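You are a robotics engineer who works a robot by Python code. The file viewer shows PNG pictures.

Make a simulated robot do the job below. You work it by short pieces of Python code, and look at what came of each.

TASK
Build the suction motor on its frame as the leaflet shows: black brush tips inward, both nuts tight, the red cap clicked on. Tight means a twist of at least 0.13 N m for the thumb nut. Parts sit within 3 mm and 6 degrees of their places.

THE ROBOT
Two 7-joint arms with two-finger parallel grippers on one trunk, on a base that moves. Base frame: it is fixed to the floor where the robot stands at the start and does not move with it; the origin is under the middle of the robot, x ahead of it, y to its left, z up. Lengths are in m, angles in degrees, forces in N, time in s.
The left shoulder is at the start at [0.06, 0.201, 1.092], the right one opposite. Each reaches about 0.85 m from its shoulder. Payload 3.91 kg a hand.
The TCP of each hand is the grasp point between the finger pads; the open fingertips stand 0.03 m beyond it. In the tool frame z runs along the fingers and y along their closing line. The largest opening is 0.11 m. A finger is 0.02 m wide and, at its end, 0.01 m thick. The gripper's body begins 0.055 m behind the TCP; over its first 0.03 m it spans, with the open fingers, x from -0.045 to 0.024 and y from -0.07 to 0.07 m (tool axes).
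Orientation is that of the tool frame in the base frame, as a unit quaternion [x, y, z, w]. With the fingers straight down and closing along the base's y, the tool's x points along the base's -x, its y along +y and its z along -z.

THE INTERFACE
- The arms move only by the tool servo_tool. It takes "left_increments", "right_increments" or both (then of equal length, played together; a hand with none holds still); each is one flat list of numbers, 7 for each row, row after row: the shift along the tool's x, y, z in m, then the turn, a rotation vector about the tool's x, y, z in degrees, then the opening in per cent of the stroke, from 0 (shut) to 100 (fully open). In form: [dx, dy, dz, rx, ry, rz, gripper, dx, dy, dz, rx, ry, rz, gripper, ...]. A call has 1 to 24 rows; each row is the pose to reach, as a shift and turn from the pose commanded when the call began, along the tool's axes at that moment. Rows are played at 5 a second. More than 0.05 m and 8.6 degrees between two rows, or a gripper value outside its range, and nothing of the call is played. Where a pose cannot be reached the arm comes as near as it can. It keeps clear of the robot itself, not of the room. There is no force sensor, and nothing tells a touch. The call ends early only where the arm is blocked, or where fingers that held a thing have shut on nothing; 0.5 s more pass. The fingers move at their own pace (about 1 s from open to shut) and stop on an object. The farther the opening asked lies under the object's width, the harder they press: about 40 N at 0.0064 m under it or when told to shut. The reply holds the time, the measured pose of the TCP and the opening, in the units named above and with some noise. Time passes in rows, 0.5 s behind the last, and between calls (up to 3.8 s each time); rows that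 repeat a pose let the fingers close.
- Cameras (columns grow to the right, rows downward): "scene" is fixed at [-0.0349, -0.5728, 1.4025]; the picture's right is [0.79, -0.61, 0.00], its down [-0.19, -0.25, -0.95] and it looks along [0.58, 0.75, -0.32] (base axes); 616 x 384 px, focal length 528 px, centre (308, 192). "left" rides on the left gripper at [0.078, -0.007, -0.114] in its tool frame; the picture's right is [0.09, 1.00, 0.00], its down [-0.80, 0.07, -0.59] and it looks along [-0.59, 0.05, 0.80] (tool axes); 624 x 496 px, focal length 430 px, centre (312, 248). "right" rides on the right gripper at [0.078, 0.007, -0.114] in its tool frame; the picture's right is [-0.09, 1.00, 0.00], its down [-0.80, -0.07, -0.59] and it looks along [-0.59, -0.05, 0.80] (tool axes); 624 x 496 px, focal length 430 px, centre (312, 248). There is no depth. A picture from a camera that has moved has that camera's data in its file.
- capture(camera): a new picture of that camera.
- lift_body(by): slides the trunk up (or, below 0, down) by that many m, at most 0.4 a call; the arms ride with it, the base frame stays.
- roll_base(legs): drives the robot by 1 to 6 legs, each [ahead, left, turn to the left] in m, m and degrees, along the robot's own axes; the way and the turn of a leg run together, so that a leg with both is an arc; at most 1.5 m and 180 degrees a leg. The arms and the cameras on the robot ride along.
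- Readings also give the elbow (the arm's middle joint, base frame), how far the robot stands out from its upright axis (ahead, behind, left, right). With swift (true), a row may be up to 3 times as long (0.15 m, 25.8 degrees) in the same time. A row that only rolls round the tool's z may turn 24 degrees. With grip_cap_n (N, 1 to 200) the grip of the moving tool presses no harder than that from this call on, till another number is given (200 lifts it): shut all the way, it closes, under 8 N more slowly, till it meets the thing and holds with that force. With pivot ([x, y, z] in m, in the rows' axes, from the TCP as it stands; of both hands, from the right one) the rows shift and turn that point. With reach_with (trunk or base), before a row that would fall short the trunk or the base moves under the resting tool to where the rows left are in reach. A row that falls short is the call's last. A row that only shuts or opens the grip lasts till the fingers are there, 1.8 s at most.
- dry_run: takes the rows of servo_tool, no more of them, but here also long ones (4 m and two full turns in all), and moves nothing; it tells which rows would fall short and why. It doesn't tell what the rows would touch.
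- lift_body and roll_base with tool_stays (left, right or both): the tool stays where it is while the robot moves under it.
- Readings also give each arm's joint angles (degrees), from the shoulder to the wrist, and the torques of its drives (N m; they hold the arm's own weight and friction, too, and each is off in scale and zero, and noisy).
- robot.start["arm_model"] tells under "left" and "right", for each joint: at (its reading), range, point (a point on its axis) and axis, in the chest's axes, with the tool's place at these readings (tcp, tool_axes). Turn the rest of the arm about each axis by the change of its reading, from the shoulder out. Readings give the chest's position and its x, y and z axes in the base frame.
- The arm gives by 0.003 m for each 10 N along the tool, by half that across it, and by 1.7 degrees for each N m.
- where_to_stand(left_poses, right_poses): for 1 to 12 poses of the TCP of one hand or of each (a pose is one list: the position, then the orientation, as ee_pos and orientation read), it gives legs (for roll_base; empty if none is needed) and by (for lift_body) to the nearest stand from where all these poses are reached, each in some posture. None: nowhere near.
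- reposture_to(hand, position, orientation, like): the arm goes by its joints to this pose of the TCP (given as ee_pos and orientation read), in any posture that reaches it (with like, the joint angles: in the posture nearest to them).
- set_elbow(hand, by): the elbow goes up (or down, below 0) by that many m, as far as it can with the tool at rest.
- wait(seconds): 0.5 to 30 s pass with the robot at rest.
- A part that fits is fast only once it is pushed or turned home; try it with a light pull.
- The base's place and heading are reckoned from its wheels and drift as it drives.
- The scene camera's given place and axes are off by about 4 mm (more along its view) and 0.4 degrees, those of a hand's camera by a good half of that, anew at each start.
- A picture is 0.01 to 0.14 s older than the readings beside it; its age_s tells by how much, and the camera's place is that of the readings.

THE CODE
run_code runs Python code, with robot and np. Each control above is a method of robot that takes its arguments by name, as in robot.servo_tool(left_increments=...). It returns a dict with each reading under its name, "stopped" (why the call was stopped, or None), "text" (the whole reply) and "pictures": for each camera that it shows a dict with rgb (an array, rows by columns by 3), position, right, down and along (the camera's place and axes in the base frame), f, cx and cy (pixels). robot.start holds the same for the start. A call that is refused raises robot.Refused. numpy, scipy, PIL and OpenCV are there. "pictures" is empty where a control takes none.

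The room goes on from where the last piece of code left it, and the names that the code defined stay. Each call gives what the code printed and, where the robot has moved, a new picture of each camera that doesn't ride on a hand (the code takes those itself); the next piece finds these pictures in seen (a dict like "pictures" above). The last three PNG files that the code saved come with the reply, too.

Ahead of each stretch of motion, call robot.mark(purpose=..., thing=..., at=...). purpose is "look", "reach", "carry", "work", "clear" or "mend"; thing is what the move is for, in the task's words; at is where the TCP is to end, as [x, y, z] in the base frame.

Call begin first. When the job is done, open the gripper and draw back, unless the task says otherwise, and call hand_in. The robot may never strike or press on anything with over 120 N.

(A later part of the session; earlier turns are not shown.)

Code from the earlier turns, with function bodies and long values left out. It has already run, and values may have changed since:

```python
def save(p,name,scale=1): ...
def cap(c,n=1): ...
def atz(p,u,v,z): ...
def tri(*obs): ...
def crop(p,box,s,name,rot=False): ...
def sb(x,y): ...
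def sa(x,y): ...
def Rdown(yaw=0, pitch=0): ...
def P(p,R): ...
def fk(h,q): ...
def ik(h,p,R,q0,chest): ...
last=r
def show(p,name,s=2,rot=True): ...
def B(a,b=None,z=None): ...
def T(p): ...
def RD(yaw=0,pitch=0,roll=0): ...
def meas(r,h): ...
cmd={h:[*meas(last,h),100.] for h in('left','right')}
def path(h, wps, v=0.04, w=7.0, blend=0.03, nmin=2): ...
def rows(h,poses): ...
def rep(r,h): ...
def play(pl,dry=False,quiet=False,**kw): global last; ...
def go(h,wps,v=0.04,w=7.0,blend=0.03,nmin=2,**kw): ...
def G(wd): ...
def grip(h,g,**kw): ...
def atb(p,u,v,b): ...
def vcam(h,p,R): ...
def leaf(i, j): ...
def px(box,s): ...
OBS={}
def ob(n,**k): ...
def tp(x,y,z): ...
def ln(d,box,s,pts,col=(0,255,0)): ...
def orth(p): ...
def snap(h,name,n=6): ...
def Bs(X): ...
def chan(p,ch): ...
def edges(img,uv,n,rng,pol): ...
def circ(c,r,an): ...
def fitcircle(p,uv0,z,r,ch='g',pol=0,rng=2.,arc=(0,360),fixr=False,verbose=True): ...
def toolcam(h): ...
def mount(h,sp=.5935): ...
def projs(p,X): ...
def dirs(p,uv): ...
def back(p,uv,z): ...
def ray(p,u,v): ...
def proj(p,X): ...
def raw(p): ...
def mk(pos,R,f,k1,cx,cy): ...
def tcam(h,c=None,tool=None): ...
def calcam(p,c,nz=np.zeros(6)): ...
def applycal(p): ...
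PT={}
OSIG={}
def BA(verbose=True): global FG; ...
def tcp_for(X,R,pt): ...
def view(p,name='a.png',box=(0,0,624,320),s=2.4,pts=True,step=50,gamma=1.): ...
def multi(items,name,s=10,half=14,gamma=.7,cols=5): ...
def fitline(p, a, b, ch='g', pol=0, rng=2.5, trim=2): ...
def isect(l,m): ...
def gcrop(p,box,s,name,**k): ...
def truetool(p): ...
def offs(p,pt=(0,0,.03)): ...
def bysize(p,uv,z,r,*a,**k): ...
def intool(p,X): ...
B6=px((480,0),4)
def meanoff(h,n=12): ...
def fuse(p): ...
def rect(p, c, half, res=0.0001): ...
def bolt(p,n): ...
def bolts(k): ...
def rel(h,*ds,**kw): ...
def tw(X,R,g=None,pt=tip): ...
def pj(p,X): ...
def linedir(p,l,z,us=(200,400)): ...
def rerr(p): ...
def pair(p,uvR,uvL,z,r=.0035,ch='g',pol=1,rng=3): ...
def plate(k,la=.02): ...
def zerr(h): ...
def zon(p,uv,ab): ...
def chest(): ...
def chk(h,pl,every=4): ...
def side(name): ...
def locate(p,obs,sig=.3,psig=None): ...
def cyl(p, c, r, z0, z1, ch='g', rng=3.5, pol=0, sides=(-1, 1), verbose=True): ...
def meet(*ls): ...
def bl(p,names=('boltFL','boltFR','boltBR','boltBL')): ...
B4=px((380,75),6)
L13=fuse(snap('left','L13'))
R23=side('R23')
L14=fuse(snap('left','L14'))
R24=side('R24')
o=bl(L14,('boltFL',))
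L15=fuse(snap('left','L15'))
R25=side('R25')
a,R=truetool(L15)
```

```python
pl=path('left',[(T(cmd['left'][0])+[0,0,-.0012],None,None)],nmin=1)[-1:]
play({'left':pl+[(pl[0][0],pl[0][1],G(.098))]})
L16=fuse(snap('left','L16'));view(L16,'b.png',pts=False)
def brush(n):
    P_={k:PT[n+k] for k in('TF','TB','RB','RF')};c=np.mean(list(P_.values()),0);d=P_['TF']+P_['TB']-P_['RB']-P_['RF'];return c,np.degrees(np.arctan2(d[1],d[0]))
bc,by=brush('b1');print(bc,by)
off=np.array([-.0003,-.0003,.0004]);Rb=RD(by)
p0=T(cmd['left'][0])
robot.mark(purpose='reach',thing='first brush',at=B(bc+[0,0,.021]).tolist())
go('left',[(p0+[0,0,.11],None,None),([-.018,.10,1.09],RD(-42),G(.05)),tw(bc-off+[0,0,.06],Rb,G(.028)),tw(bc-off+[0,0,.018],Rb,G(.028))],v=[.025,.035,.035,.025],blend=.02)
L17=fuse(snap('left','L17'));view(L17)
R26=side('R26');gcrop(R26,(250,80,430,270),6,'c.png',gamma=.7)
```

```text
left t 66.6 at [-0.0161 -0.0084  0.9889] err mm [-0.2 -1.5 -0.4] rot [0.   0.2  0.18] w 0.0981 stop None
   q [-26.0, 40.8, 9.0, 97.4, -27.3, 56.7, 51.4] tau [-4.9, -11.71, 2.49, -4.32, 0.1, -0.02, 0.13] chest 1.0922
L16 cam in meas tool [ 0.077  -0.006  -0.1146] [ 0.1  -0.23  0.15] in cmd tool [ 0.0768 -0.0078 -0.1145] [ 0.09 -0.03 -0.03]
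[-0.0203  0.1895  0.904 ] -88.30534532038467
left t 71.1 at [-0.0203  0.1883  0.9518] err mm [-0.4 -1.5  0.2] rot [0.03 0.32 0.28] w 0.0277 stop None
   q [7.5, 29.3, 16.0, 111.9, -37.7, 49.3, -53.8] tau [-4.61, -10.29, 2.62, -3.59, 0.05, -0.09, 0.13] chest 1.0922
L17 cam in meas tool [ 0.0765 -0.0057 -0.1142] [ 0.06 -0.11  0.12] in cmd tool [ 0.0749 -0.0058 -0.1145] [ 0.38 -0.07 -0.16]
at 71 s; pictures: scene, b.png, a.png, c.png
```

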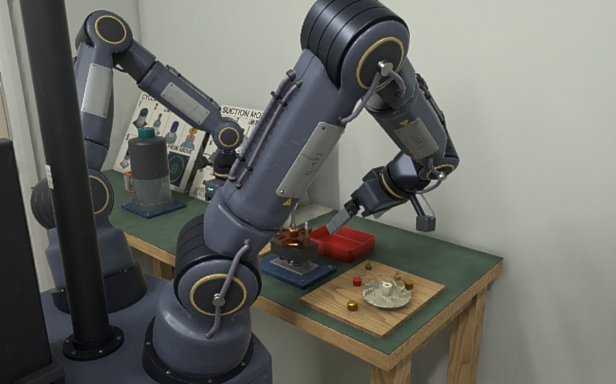

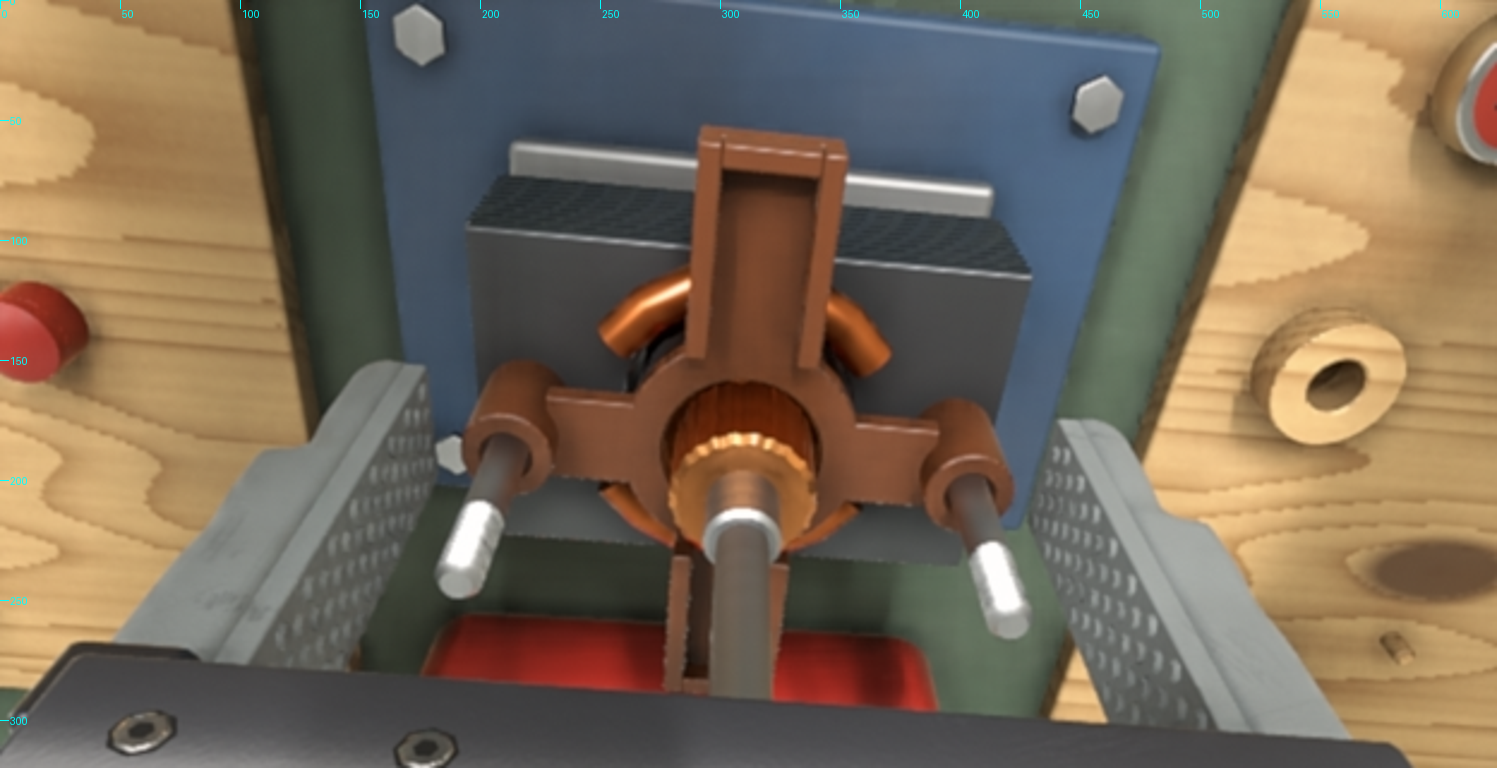

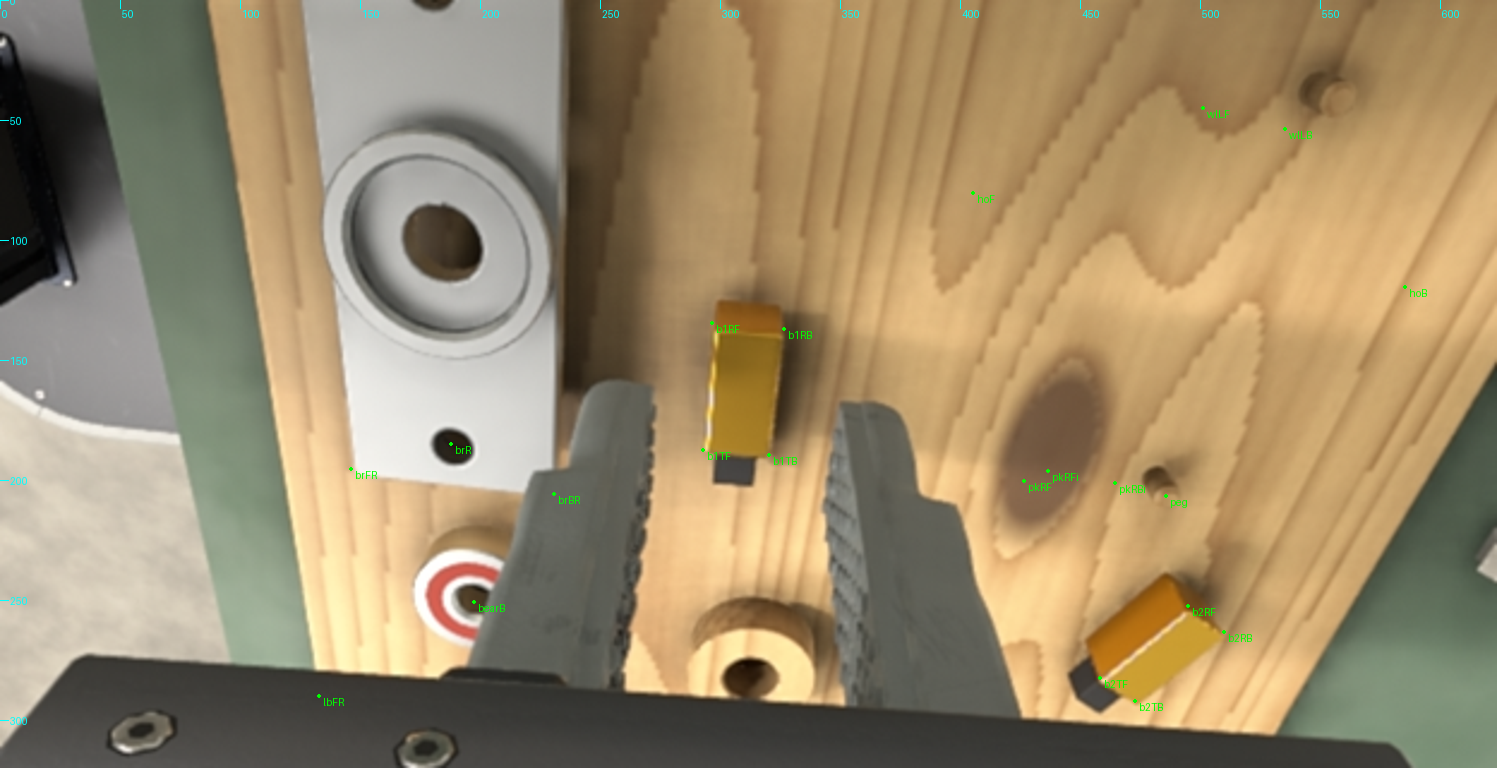

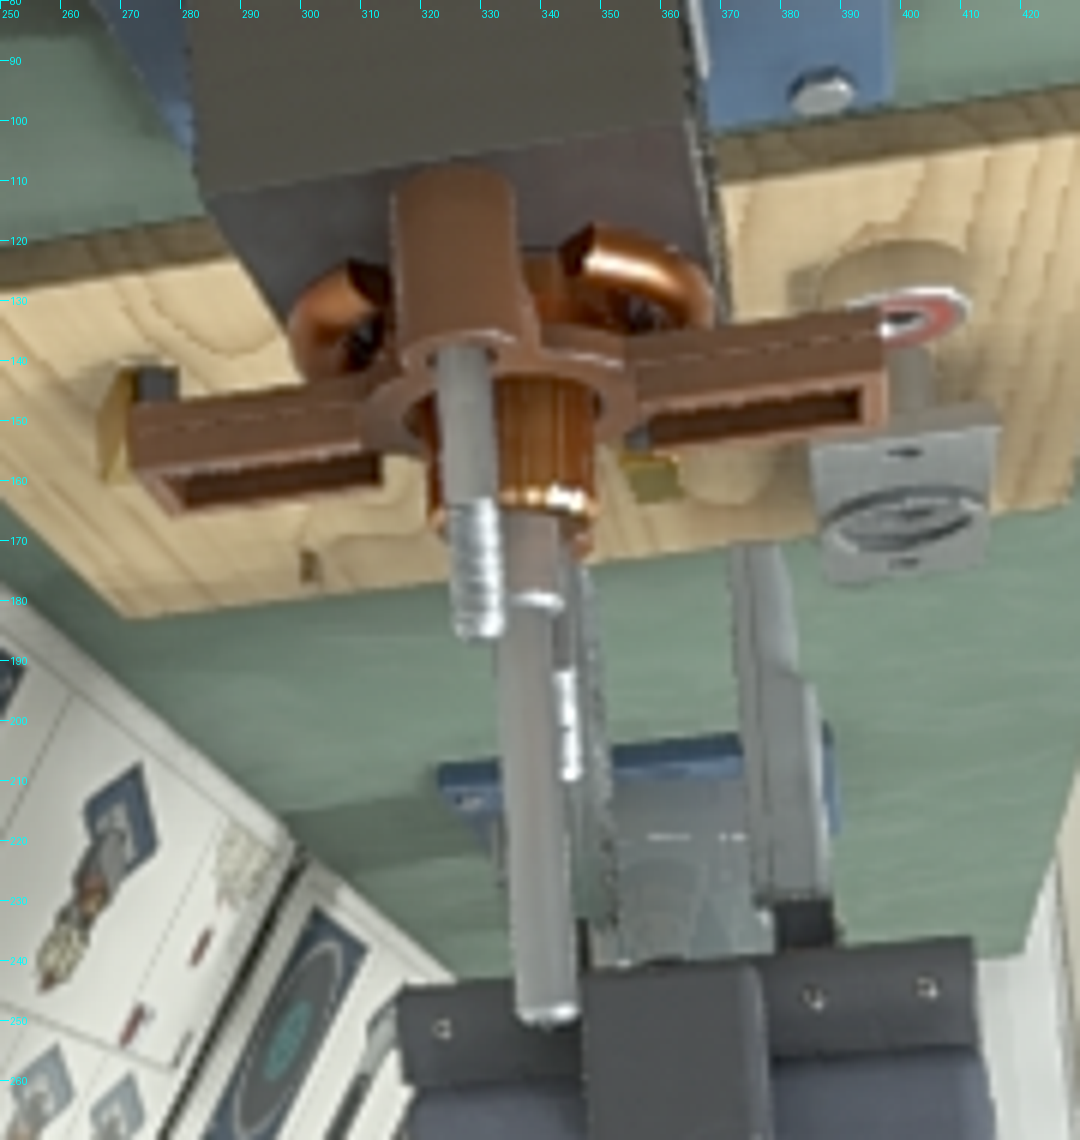

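```python
gcrop(L17,(270,110,350,215),10,'a.png',gamma=.8)
gcrop(L17,(430,225,530,305),10,'b.png',gamma=.8)
gcrop(L16,(260,40,370,300),5,'c.png',gamma=.7)
```

```text
at 71 s; pictures: a.png, b.png, c.png
```

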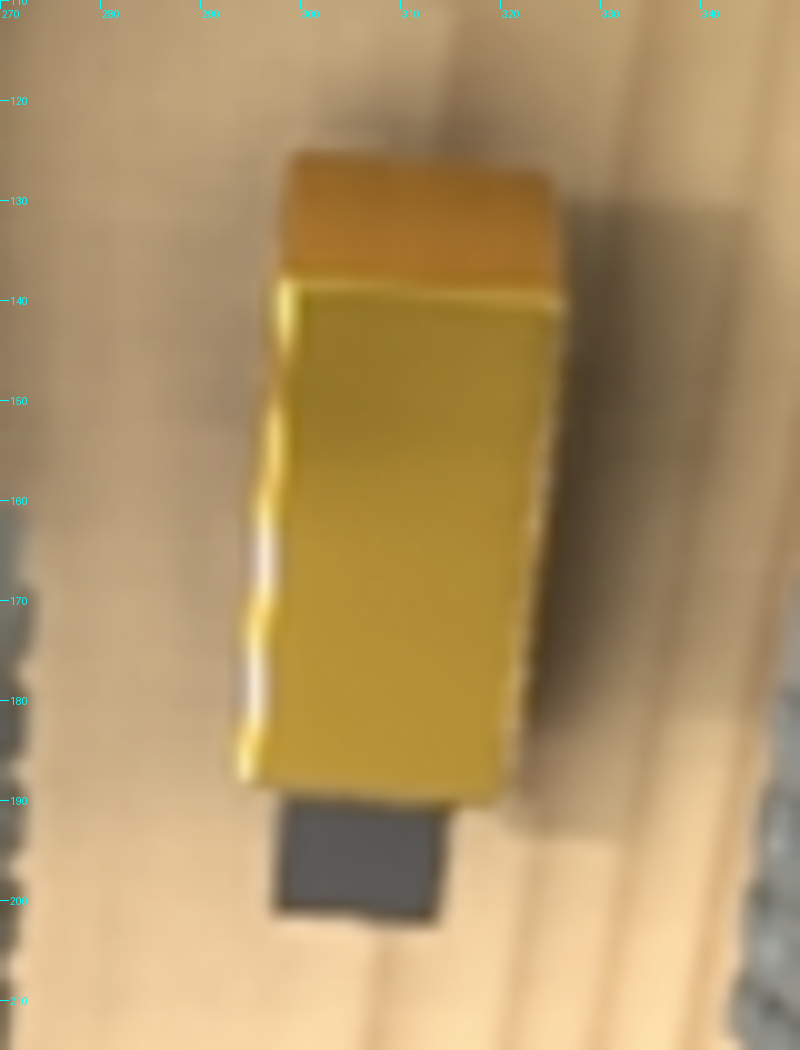

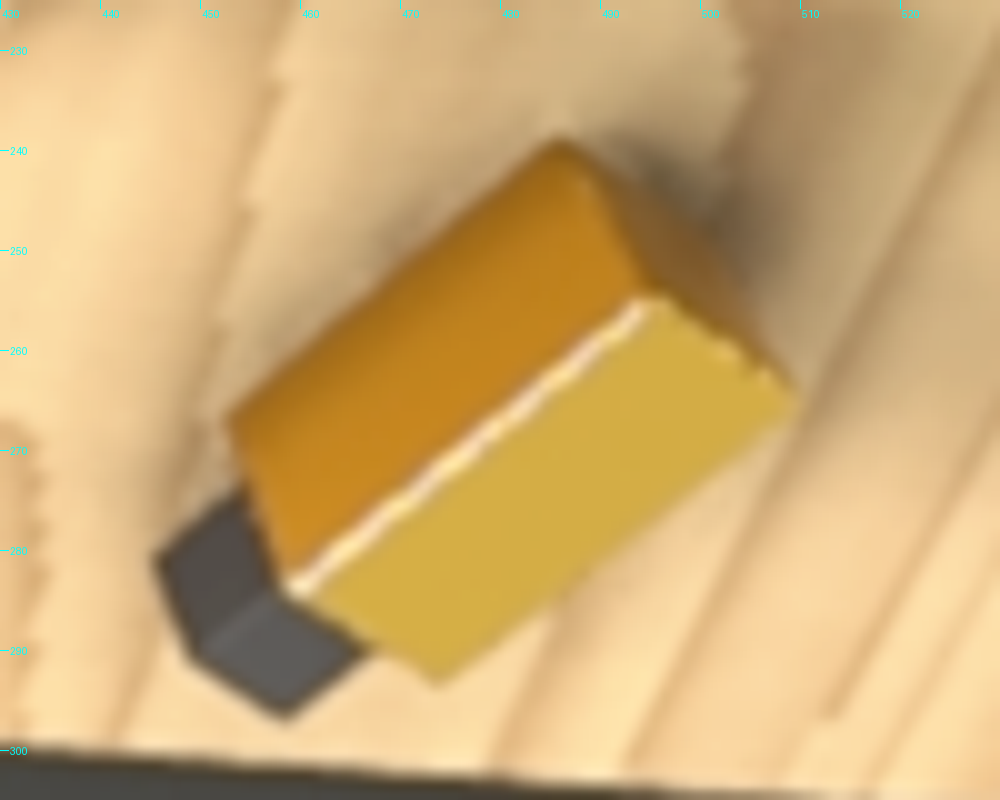

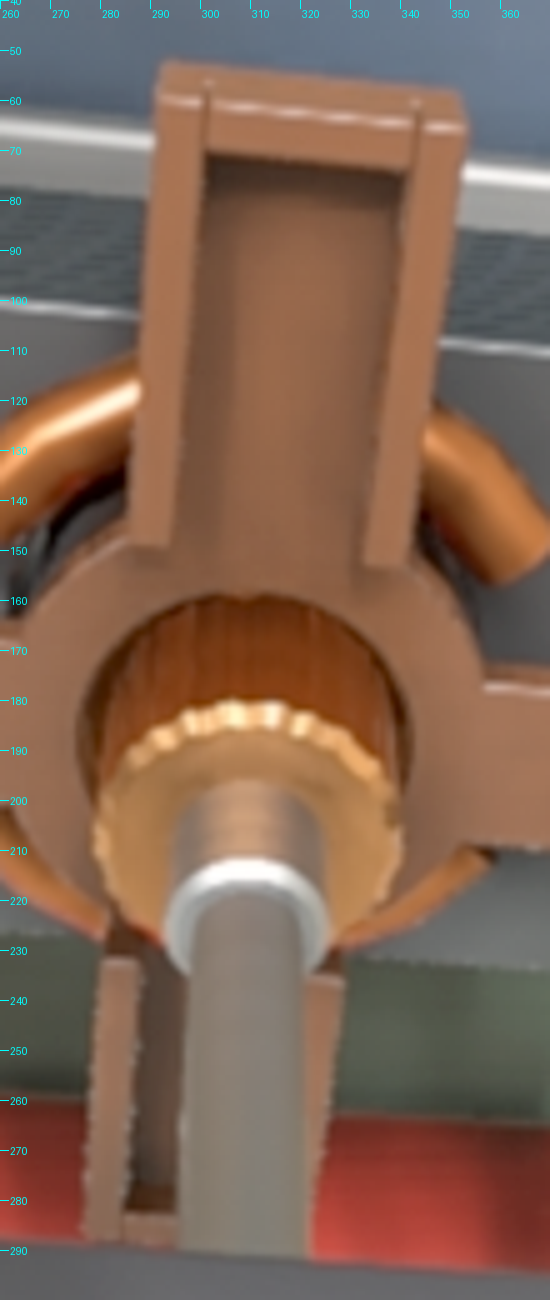

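```python
A17=px((270,110),10);B17=px((430,225),10);C16=px((260,40),5);C26=px((250,80),6)
for n,uv in dict(b1RF=(276,281),b1RB=(568,300),b1TB=(508,808),b1TF=(234,790)).items():ob(n,L17=A17(*uv))
for n,uv in dict(b2RF=(655,290),b2RB=(806,397),b2TB=(440,692),b2TF=(287,590)).items():ob(n,L17=B17(*uv))
ob('t1F',L17=A17(271,914),L4=B4(113,119));ob('t1B',L17=A17(439,926),L4=B4(106,208))
ob('t2F',L17=B17(193,660),R6=B6(163,976));ob('t2B',L17=B17(286,722),R6=B6(140,1017))
ob('brR',L17=fitcircle(L17,(188.7,186),.9098,.0037,'g',1)[0]);ob('brFR',L17=(147.7,198.3));ob('peg',L17=(485,205.8))
for n in('t1F','t1B','t2F','t2B'):OSIG[n]=.6
for n,uv in bl(L16,('boltFL','boltFR')).items():ob(n,L16=uv)
ob('studR',L16=fitcircle(L16,(191,242.5),1.0022,.002,'g',0,rng=1.5)[0]);ob('studL',L16=fitcircle(L16,(420.3,259.5),1.0022,.002,'g',0,rng=1.5)[0])
ob('wFR',L16=C16(206,152),R17=C26(858,390));ob('wFL',L16=C16(410,173),R17=C26(856,420));ob('woFR',L16=C16(156,96),R17=C26(886,372));ob('woFL',L16=C16(468,128),R17=C26(884,425))
ob('wiFR',L16=C16(168,547));ob('wiFL',L16=C16(363,565));ob('wiBR',L16=C16(141,960))
for n in('wFR','wFL','woFR','woFL'):OSIG[n]=.5
BA([n for n in OBS if n[:2] in('wF','wo','t1','t2','br','b1','b2') or n[:4]=='stud'])
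print(offs(L17),rerr(L17),offs(L16),rerr(L16));print(brush('b1'),brush('b2'))
zw=PT['woFR'][2]
print(back(L16,np.array([OBS[n]['L16'] for n in('wFR','wFL','wiFR','wiFL','wiBR')]+[C16(125,1212)]),zw))
print(back(L17,np.array([A17(288,150),A17(556,172)]),.889),back(L17,np.array([B17(560,133),B17(224,417)]),.889))
fitcircle(L16,C16(248,835),.9768,.011,'yel',0,arc=((60,120),(240,300)))
cyl(R26,PT['bearS'],.011,.968,.974,'yel',rng=2,sides=(1,));cyl(R26,PT['bearS'],.004,1.01,1.035,'red',rng=2)
for uv in((884,315),(884,337),(886,372)):print(atb(R26,*C26(*uv),-.0176))
```

```text
circle [-0.0698  0.1753  0.9098] d 7.15 mad 0.001 uv [188.77 186.3 ]
circle [-0.0154 -0.0444  1.0022] d 4.17 mad 0.030 uv [190.02 244.01]
circle [-0.0156  0.0265  1.0022] d 4.05 mad 0.065 uv [418.03 259.76]
left [ 2.206  1.164 -5.442  0.165 -0.012 -0.023  0.133  0.001] +- [0.36 0.14 0.67 0.05 0.07 0.05 0.28 0.  ]
right [-3.18   1.025  2.021 -0.08   0.071 -0.038 -0.237 -0.001] +- [0.31 0.14 0.62 0.04 0.06 0.05 0.2  0.  ]
scene [-1.367  5.036  0.801  0.172  0.155 -0.168  0.043 -0.019] +- [4.69 5.74 4.53 0.12 0.18 0.14 0.66 0.03]
fg [ 0.99  0.17  0.3  -0.35 -0.11 -0.82 -0.34] {'prior': 0.63, 'L1': 0.44, 'L10': 0.48, 'L16': 2.44, 'L17': 0.88, 'L3': 0.65, 'L4': 0.44, 'L6': 0.53, 'R1': 0.66, 'R10': 0.33, 'R11': 0.35, 'R13': 0.63, 'R17': 0.87, 'R2': 0.32, 'R3': 0.26, 'R4': 0.18, 'R5': 0.19, 'R6': 1.13, 'R7': 0.43, 'R9': 0.21, 'S0': 0.56, 'f0': 0.4, 'f1': 0.71, 'f2': 0.38, 'f3': 0.38, 'f4': 0.89, 'sright': 0.16, 'sleft': 0.28, 'cons': 0.31}
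  outliers L16 [('studR', [-0.3, -1.3]), ('studL', [2.5, 0.3])]
  outliers L17 [('peg', [0.8, 0.6])]
  outliers R1 [('seat', [-0.3, 1.1])]
  outliers R6 [('t2F', [0.3, 3.0]), ('t2B', [0.3, 2.6])]
studR [-0.0157 -0.0438  1.0022] [0.3 0.2 0.6]
studL [-0.0154  0.0281  1.0022] [0.3 0.2 0.6]
brR [-0.0701  0.1757  0.9098] [0.3 0.3 0.6]
brL [-0.0696  0.2476  0.9098] [0.4 0.4 0.6]
brFR [-0.0877  0.1684  0.9108] [0.4 0.6 1. ]
brBR [-0.0521  0.1678  0.9097] [0.3 0.3 0.7]
brBL [-0.0517  0.2556  0.9097] [0.4 0.4 0.6]
b1TF [-0.026   0.177   0.9045] [0.3 0.4 0.6]
b1TB [-0.014   0.1776  0.9045] [0.4 0.4 0.7]
b1RB [-0.0146  0.2014  0.9046] [0.4 0.4 0.7]
b1RF [-0.0266  0.2008  0.9046] [0.4 0.4 0.7]
b2TF [0.0632 0.133  0.9044] [0.4 0.4 0.7]
b2TB [0.073  0.1276 0.9046] [0.4 0.4 0.7]
b2RB [0.0845 0.1484 0.9045] [0.4 0.4 0.7]
b2RF [0.0747 0.1538 0.9044] [0.4 0.4 0.7]
t1F [-0.0236  0.1683  0.8999] [0.4 0.4 0.9]
t1B [-0.0159  0.1692  0.9009] [0.4 0.4 0.9]
t2F [0.062  0.1233 0.8993] [0.7 0.4 0.8]
t2B [0.0683 0.1196 0.8994] [0.7 0.4 0.8]
wFR [-0.0602 -0.0137  0.9684] [0.3 0.3 0.7]
wFL [-0.0598 -0.0008  0.9674] [0.3 0.3 0.7]
woFR [-0.0631 -0.017   0.968 ] [0.3 0.3 0.7]
woFL [-0.0629  0.0025  0.9674] [0.3 0.3 0.7]
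[ 0.     -0.0013  0.0005] [0.0159 0.3192 0.1561] [ 0.0006 -0.0005  0.0003] [-0.0695  0.0117  0.1363]
(array([-0.0203,  0.1892,  0.9045]), np.float64(-88.39871762410361)) (array([0.0738, 0.1407, 0.9045]), np.float64(-118.97028353718966))
[[-0.0602 -0.0137  0.968 ]
 [-0.06   -0.0008  0.968 ]
 [-0.0338 -0.0144  0.968 ]
 [-0.0336 -0.0007  0.968 ]
 [ 0.0013 -0.0144  0.968 ]
 [ 0.0278 -0.0143  0.968 ]]
[[-0.0265  0.2002  0.889 ]
 [-0.0147  0.2006  0.889 ]] [[0.0756 0.1523 0.889 ]
 [0.0643 0.132  0.889 ]]
circle [-0.0162 -0.0073  0.9768] d 21.99 mad 0.080 uv [309.59 207.22]
cyl z 0.971 shift mm [ 0.15 -0.02] d 22.00
cyl z 1.022 shift mm [-0.18  0.02] d 8.07
[-0.0634 -0.0176  0.9611]
[-0.0632 -0.0176  0.9638]
[-0.063  -0.0176  0.9682]
at 71 s; pictures: none, as the robot has not moved
```

```python
for n,k in(('studR','L16'),('studL','L16'),('t2F','R6'),('t2B','R6')): del OBS[n][k]
bc,by=brush('b1');off=offs(L17);Rb=RD(by-.15)
go('left',[tw(bc-off+[0,0,-.009],Rb)],v=.012)
L18=fuse(snap('left','L18'));view(L18)
gcrop(L18,(260,130,360,250),8,'b.png',gamma=.8,marks=[pj(L18,'b1'+k) for k in('TF','TB','RB','RF')])
```

```text
left t 72.2 at [-0.0203  0.1894  0.9251] err mm [-0.  -1.1  0. ] rot [-0.05  0.41 -0.05] w 0.0277 stop None
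   q [8.9, 32.7, 15.8, 112.8, -41.6, 45.9, -51.6] tau [-4.44, -11.07, 2.81, -2.69, 0.09, -0.1, 0.13] chest 1.0918
L18 cam in meas tool [ 0.0774 -0.007  -0.1134] [ 0.05 -0.11  0.02] in cmd tool [ 0.0764 -0.0062 -0.1134] [ 0.46 -0.15  0.07]
at 72 s; pictures: scene, a.png, b.png
```

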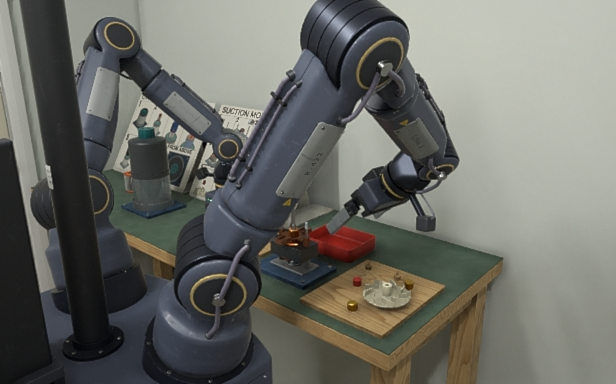

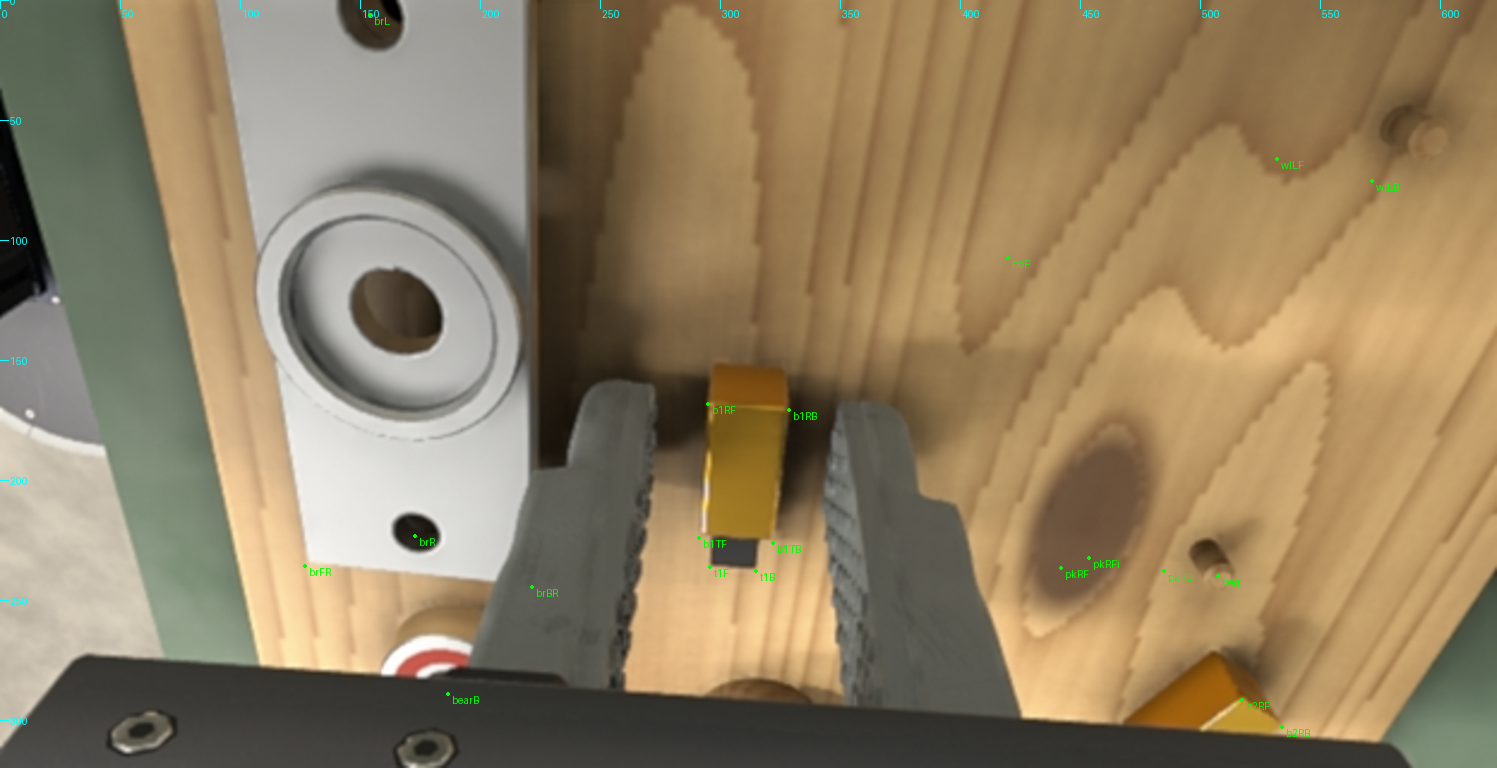

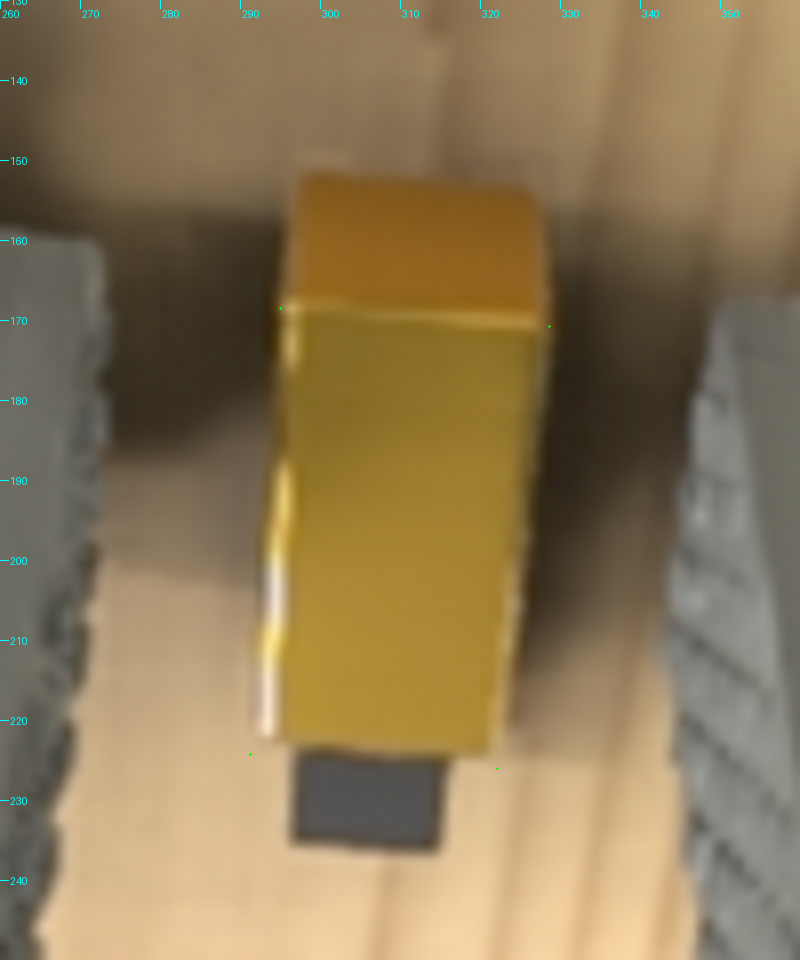

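```python
grip('left',0,grip_cap_n=18)
L19=fuse(snap('left','L19'))
assert .009<last['left_width']<.0135
hp=np.array([0,0,.0213]);Rp=RD(-.3,0);offL=np.array([.0006,-.0007,.0006])
tgt=np.array([-.0475,-.0074,.9925])
robot.mark(purpose='carry',thing='first brush',at=B(tgt+[0,0,.008]).tolist())
p0=T(cmd['left'][0])
go('left',[(p0+[0,0,.04],None,None),tw([-.05,.11,1.025],RD(-35),pt=hp),tw(tgt-offL+[-.008,0,.028],Rp,pt=hp),tw(tgt-offL,Rp,pt=hp)],v=[.02,.035,.028,.01],blend=.02)
L20=fuse(snap('left','L20'));view(L20,pts=False)
R27=side('R27');gcrop(R27,(310,110,430,210),10,'b.png',gamma=.7)
gcrop(L20,(260,100,360,250),8,'c.png',gamma=.8)
```

```text
left t 73.8 at [-0.0201  0.1892  0.9252] err mm [ 0.3 -1.3  0.1] rot [ 0.01  0.16 -0.05] w 0.011 stop None
   q [8.8, 32.7, 15.8, 112.9, -41.7, 45.7, -51.5] tau [-3.34, -10.64, 2.57, -3.1, 0.06, 0.11, 0.05] chest 1.0919
L19 cam in meas tool [ 0.0776 -0.006  -0.1148] [ 0.02 -0.12  0.01] in cmd tool [ 0.0763 -0.0054 -0.1149] [ 0.18 -0.1   0.06]
left t 78.0 at [-0.0482 -0.0068  1.0134] err mm [-0.1 -0.1  0.2] rot [ 0.14  0.22 -0.02] w 0.0109 stop None
   q [-29.0, 35.3, 9.1, 101.9, -25.0, 58.4, 52.9] tau [-3.77, -10.48, 2.18, -4.55, 0.08, -0.13, 0.04] chest 1.0918
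L20 cam in meas tool [ 0.0768 -0.0059 -0.1147] [ 0.1  -0.3  -0.05] in cmd tool [ 0.0765 -0.0063 -0.1152] [-0.04 -0.09 -0.04]
at 78 s; pictures: scene, a.png, b.png, c.png
```

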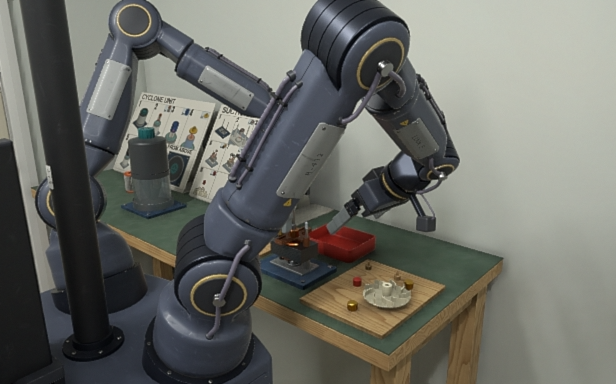

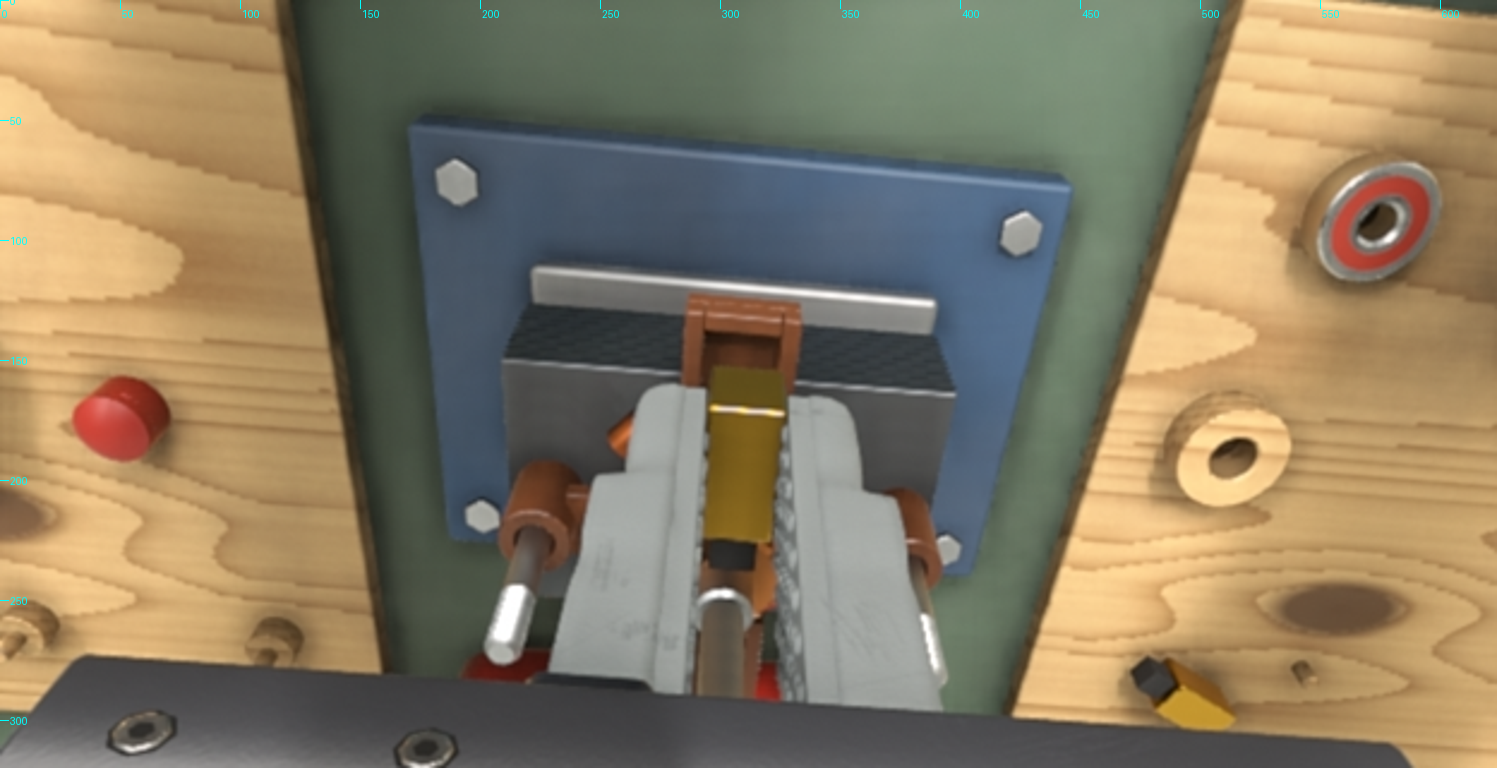

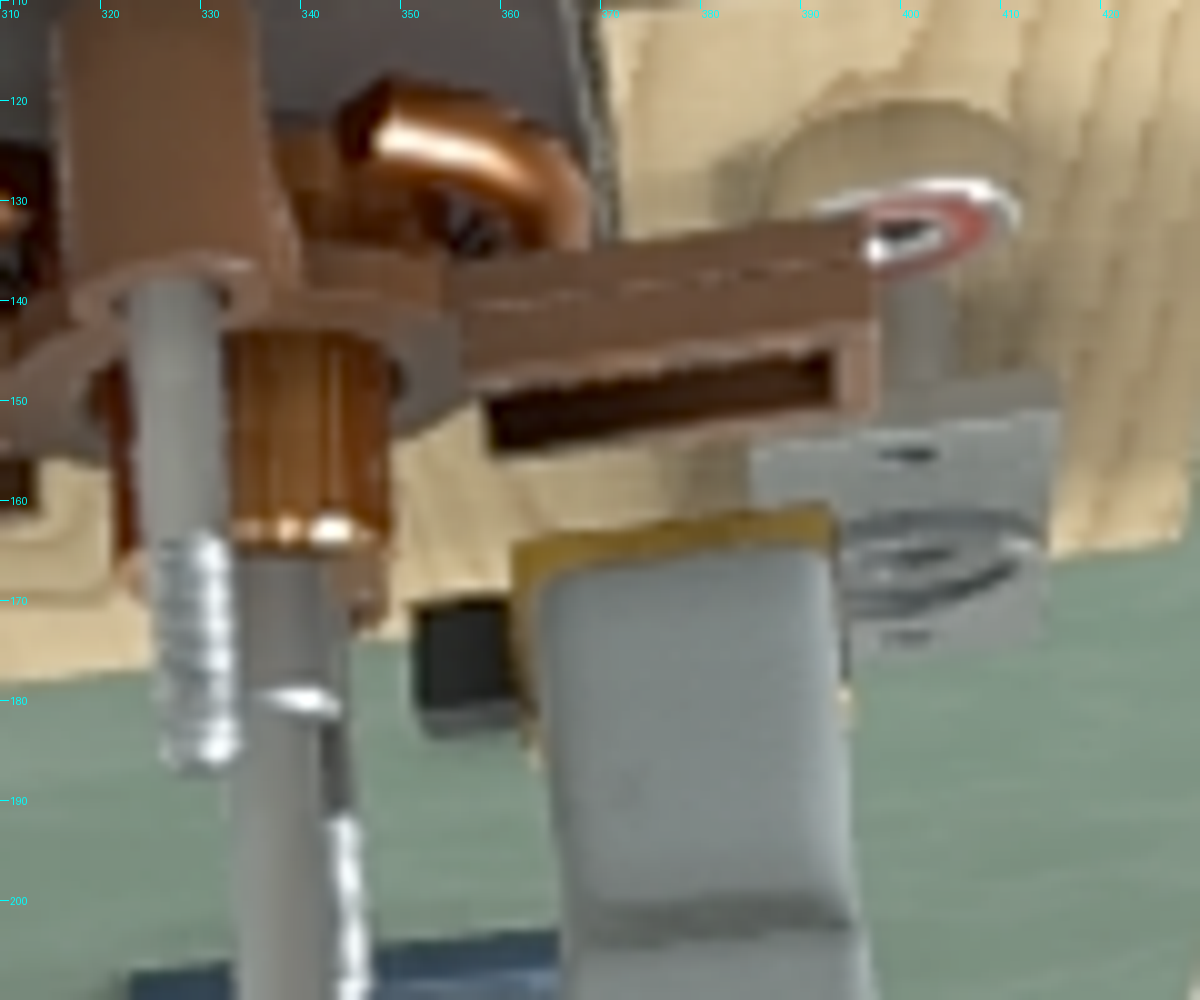

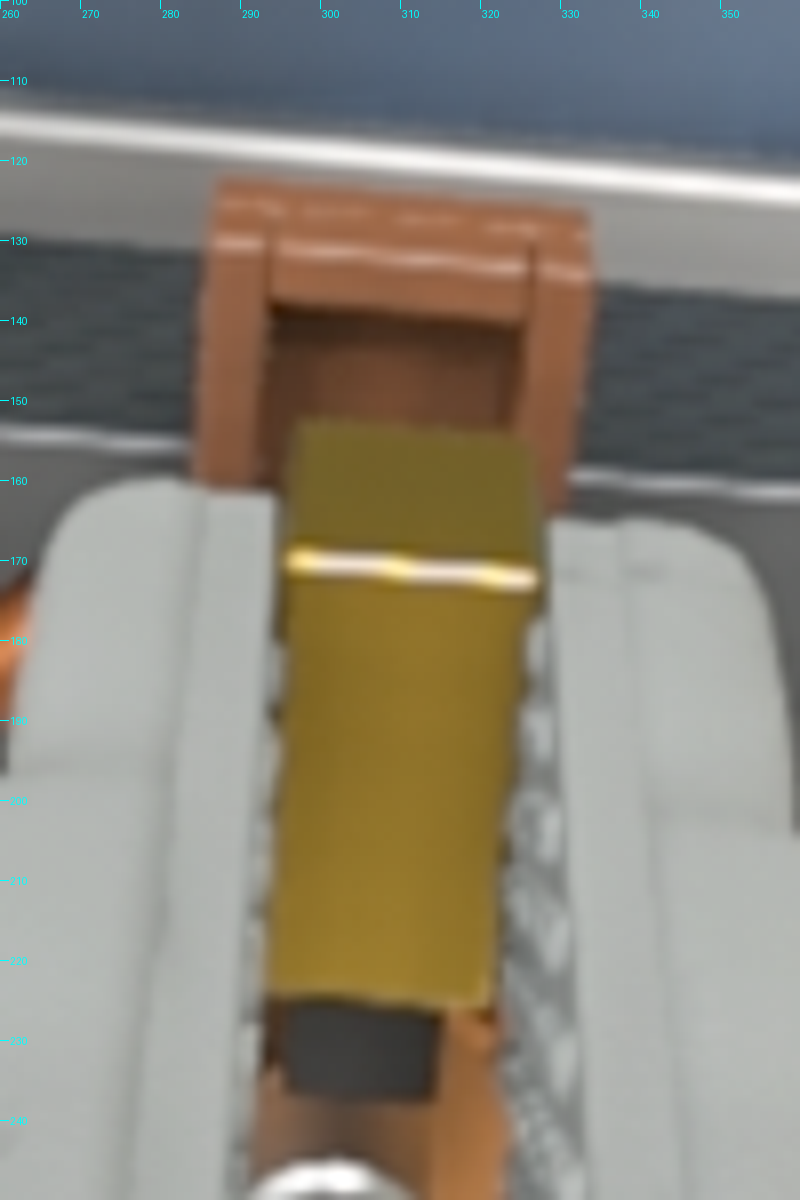

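```python
C20=px((260,100),8);B27=px((310,110),10)
o=bl(L20,('boltFL','boltFR','boltBR'));o.update(wFR=C20(271,304),wFL=C20(523,324),woFR=C20(209,241),woFL=C20(596,275),bearB=fitcircle(L20,pj(L20,'bearB'),.9001,.01025,'red',-1,rng=3)[0]);locate(L20,o)
a,R=truetool(L20);c=T(a+R.apply(hp));print(c)
print('top',back(L20,np.array([C20(281,557),C20(544,578),C20(491,1011),C20(261,995)]),c[2]))
print('bot',back(L20,np.array([C20(294,417),C20(536,433)]),c[2]-.0155))
print('side: rear',atb(R27,*B27(833,506),c[1]-.006),'front',atb(R27,*B27(510,542),c[1]-.006),'tip',atb(R27,*B27(412,603),c[1]-.004),atb(R27,*B27(420,712),c[1]-.004),'wall',atb(R27,*B27(831,347),-.0138),'comm',atb(R27,*B27(390,480),-.0085))
```

```text
circle [-0.07    0.1326  0.9001] d 20.56 mad 0.003 uv [575.34  93.62]
locate {'boltFL': [-0.1, 0.0], 'boltFR': [0.1, 0.1], 'boltBR': [-0.2, 0.1], 'wFR': [0.1, 0.1], 'wFL': [0.3, 0.1], 'woFR': [0.0, -0.2], 'woFL': [-0.0, -0.3], 'bearB': [0.1, -0.0]} nz [-0.1   0.67  0.79 -0.02 -0.04  0.01] offs [0.0006 0.0004 0.0013] [0.07 0.03 0.07]
[-0.0475 -0.0063  0.9932]
top [[-0.0585 -0.0123  0.9932]
 [-0.0585 -0.0004  0.9932]
 [-0.0351 -0.0005  0.9932]
 [-0.0351 -0.0118  0.9932]]
bot [[-0.0584 -0.0121  0.9777]
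 [-0.0586 -0.0004  0.9777]]
side: rear [-0.0589 -0.0123  0.9798] front [-0.0353 -0.0123  0.9794] tip [-0.0275 -0.0103  0.9825] [-0.0275 -0.0103  0.9909] wall [-0.0598 -0.0138  0.9683] comm [-0.0264 -0.0085  0.9721]
at 78 s; pictures: none, as the robot has not moved
```

```python
rel('left',[0,-.001,-.003],[0,-.001,-.015],v=[.002,.003])
L21=fuse(snap('left','L21'))
R28=side('R28');gcrop(R28,(310,110,430,210),8,'b.png',gamma=.7)
gcrop(L21,(260,100,360,250),6,'c.png',gamma=.8)
```

```text
left t 79.7 at [-0.0486 -0.0096  0.9992] err mm [-0.5 -1.9  1. ] rot [ 0.02  0.23 -0.02] w 0.0109 stop None
   q [-29.1, 36.9, 8.5, 102.8, -25.8, 55.8, 53.6] tau [-4.52, -10.54, 2.12, -4.54, 0.1, -0.11, 0.13] chest 1.0918
L21 cam in meas tool [ 0.0764 -0.0077 -0.1143] [ 0.01 -0.23  0.05] in cmd tool [ 0.0764 -0.0096 -0.1156] [-0.01 -0.    0.06]
at 80 s; pictures: scene, b.png, c.png
```

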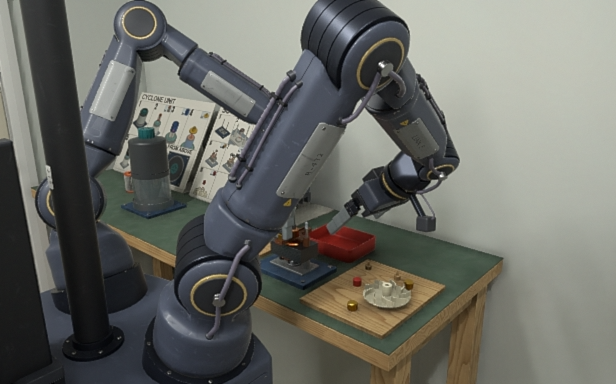

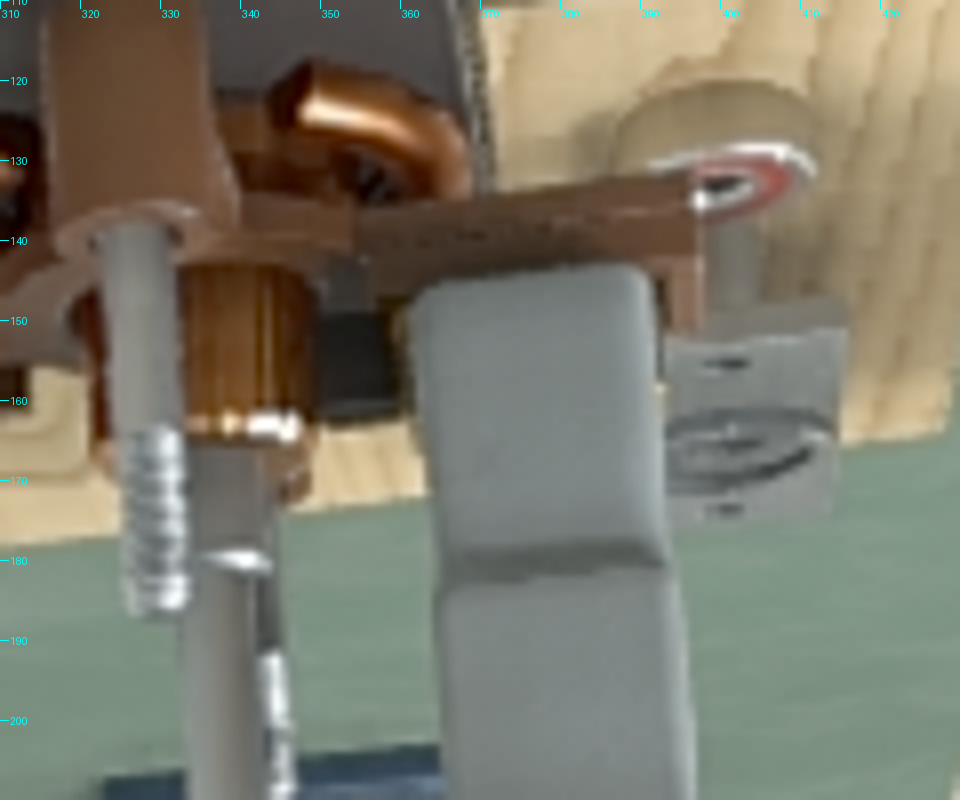

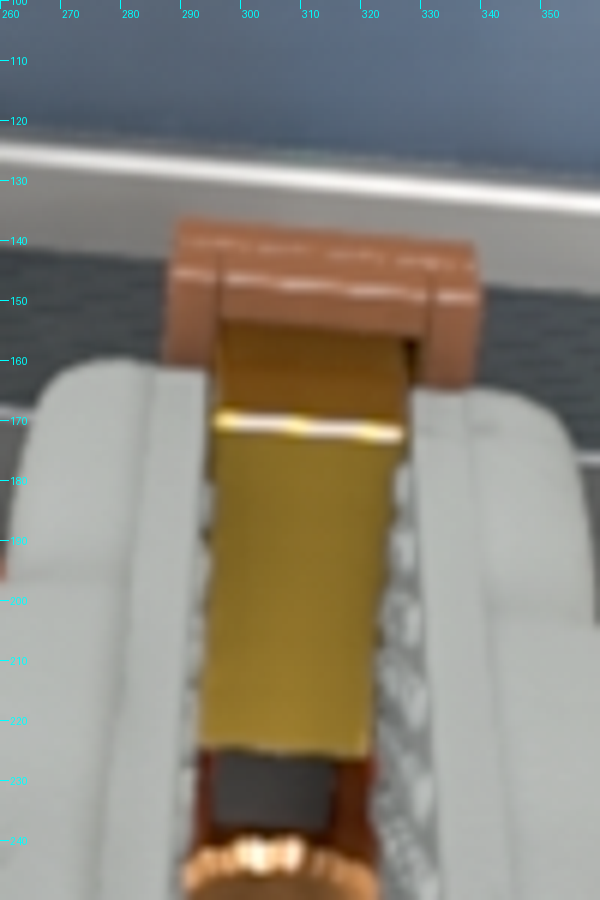

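```python
robot.mark(purpose='clear',thing='first brush',at=B(-.05,-.0074,1.06).tolist())
grip('left',G(.022))
L22=fuse(snap('left','L22'));gcrop(L22,(260,100,360,250),6,'c.png',gamma=.8)
bc,by=brush('b2');off=np.array([.0002,-.0006,.0005]);Rb=RD(by)
p0=T(cmd['left'][0])
robot.mark(purpose='reach',thing='second brush',at=B(bc+[0,0,.021]).tolist())
go('left',[(p0+[-.002,0,.06],None,None),([-.035,.09,1.06],RD(-45),G(.028)),tw(bc-off+[0,0,.06],Rb,G(.028)),tw(bc-off+[0,0,.018],Rb,G(.028))],v=[.02,.035,.035,.025],blend=.02,w=7.5)
L23=fuse(snap('left','L23'));view(L23)
R29=side('R29');gcrop(R29,(250,100,430,210),7,'b.png',gamma=.7)
```

```text
left t 80.5 at [-0.0475 -0.0081  0.999 ] err mm [ 0.6 -0.4  0.8] rot [ 0.14  0.22 -0.02] w 0.0218 stop None
   q [-29.0, 36.8, 8.5, 102.9, -25.7, 55.9, 53.6] tau [-4.27, -10.53, 2.58, -4.7, 0.17, -0.06, 0.08] chest 1.0918
L22 cam in meas tool [ 0.0784 -0.007  -0.1155] [ 0.08 -0.23 -0.05] in cmd tool [ 0.0774 -0.0076 -0.1166] [-0.06 -0.01 -0.03]
left t 85.3 at [0.073  0.1416 0.9526] err mm [-0.6  0.3  0.6] rot [-0.2   0.16  0.05] w 0.0279 stop None
   q [6.7, 44.4, 24.6, 90.3, -42.7, 60.8, -81.0] tau [-5.59, -13.46, 3.65, -3.54, 0.05, -0.12, 0.13] chest 1.0915
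L23 cam in meas tool [ 0.0776 -0.0068 -0.1138] [-0.06 -0.04 -0.02] in cmd tool [ 0.0781 -0.0075 -0.1141] [-0.01 -0.29 -0.07]
at 85 s; pictures: scene, c.png, a.png, b.png
```

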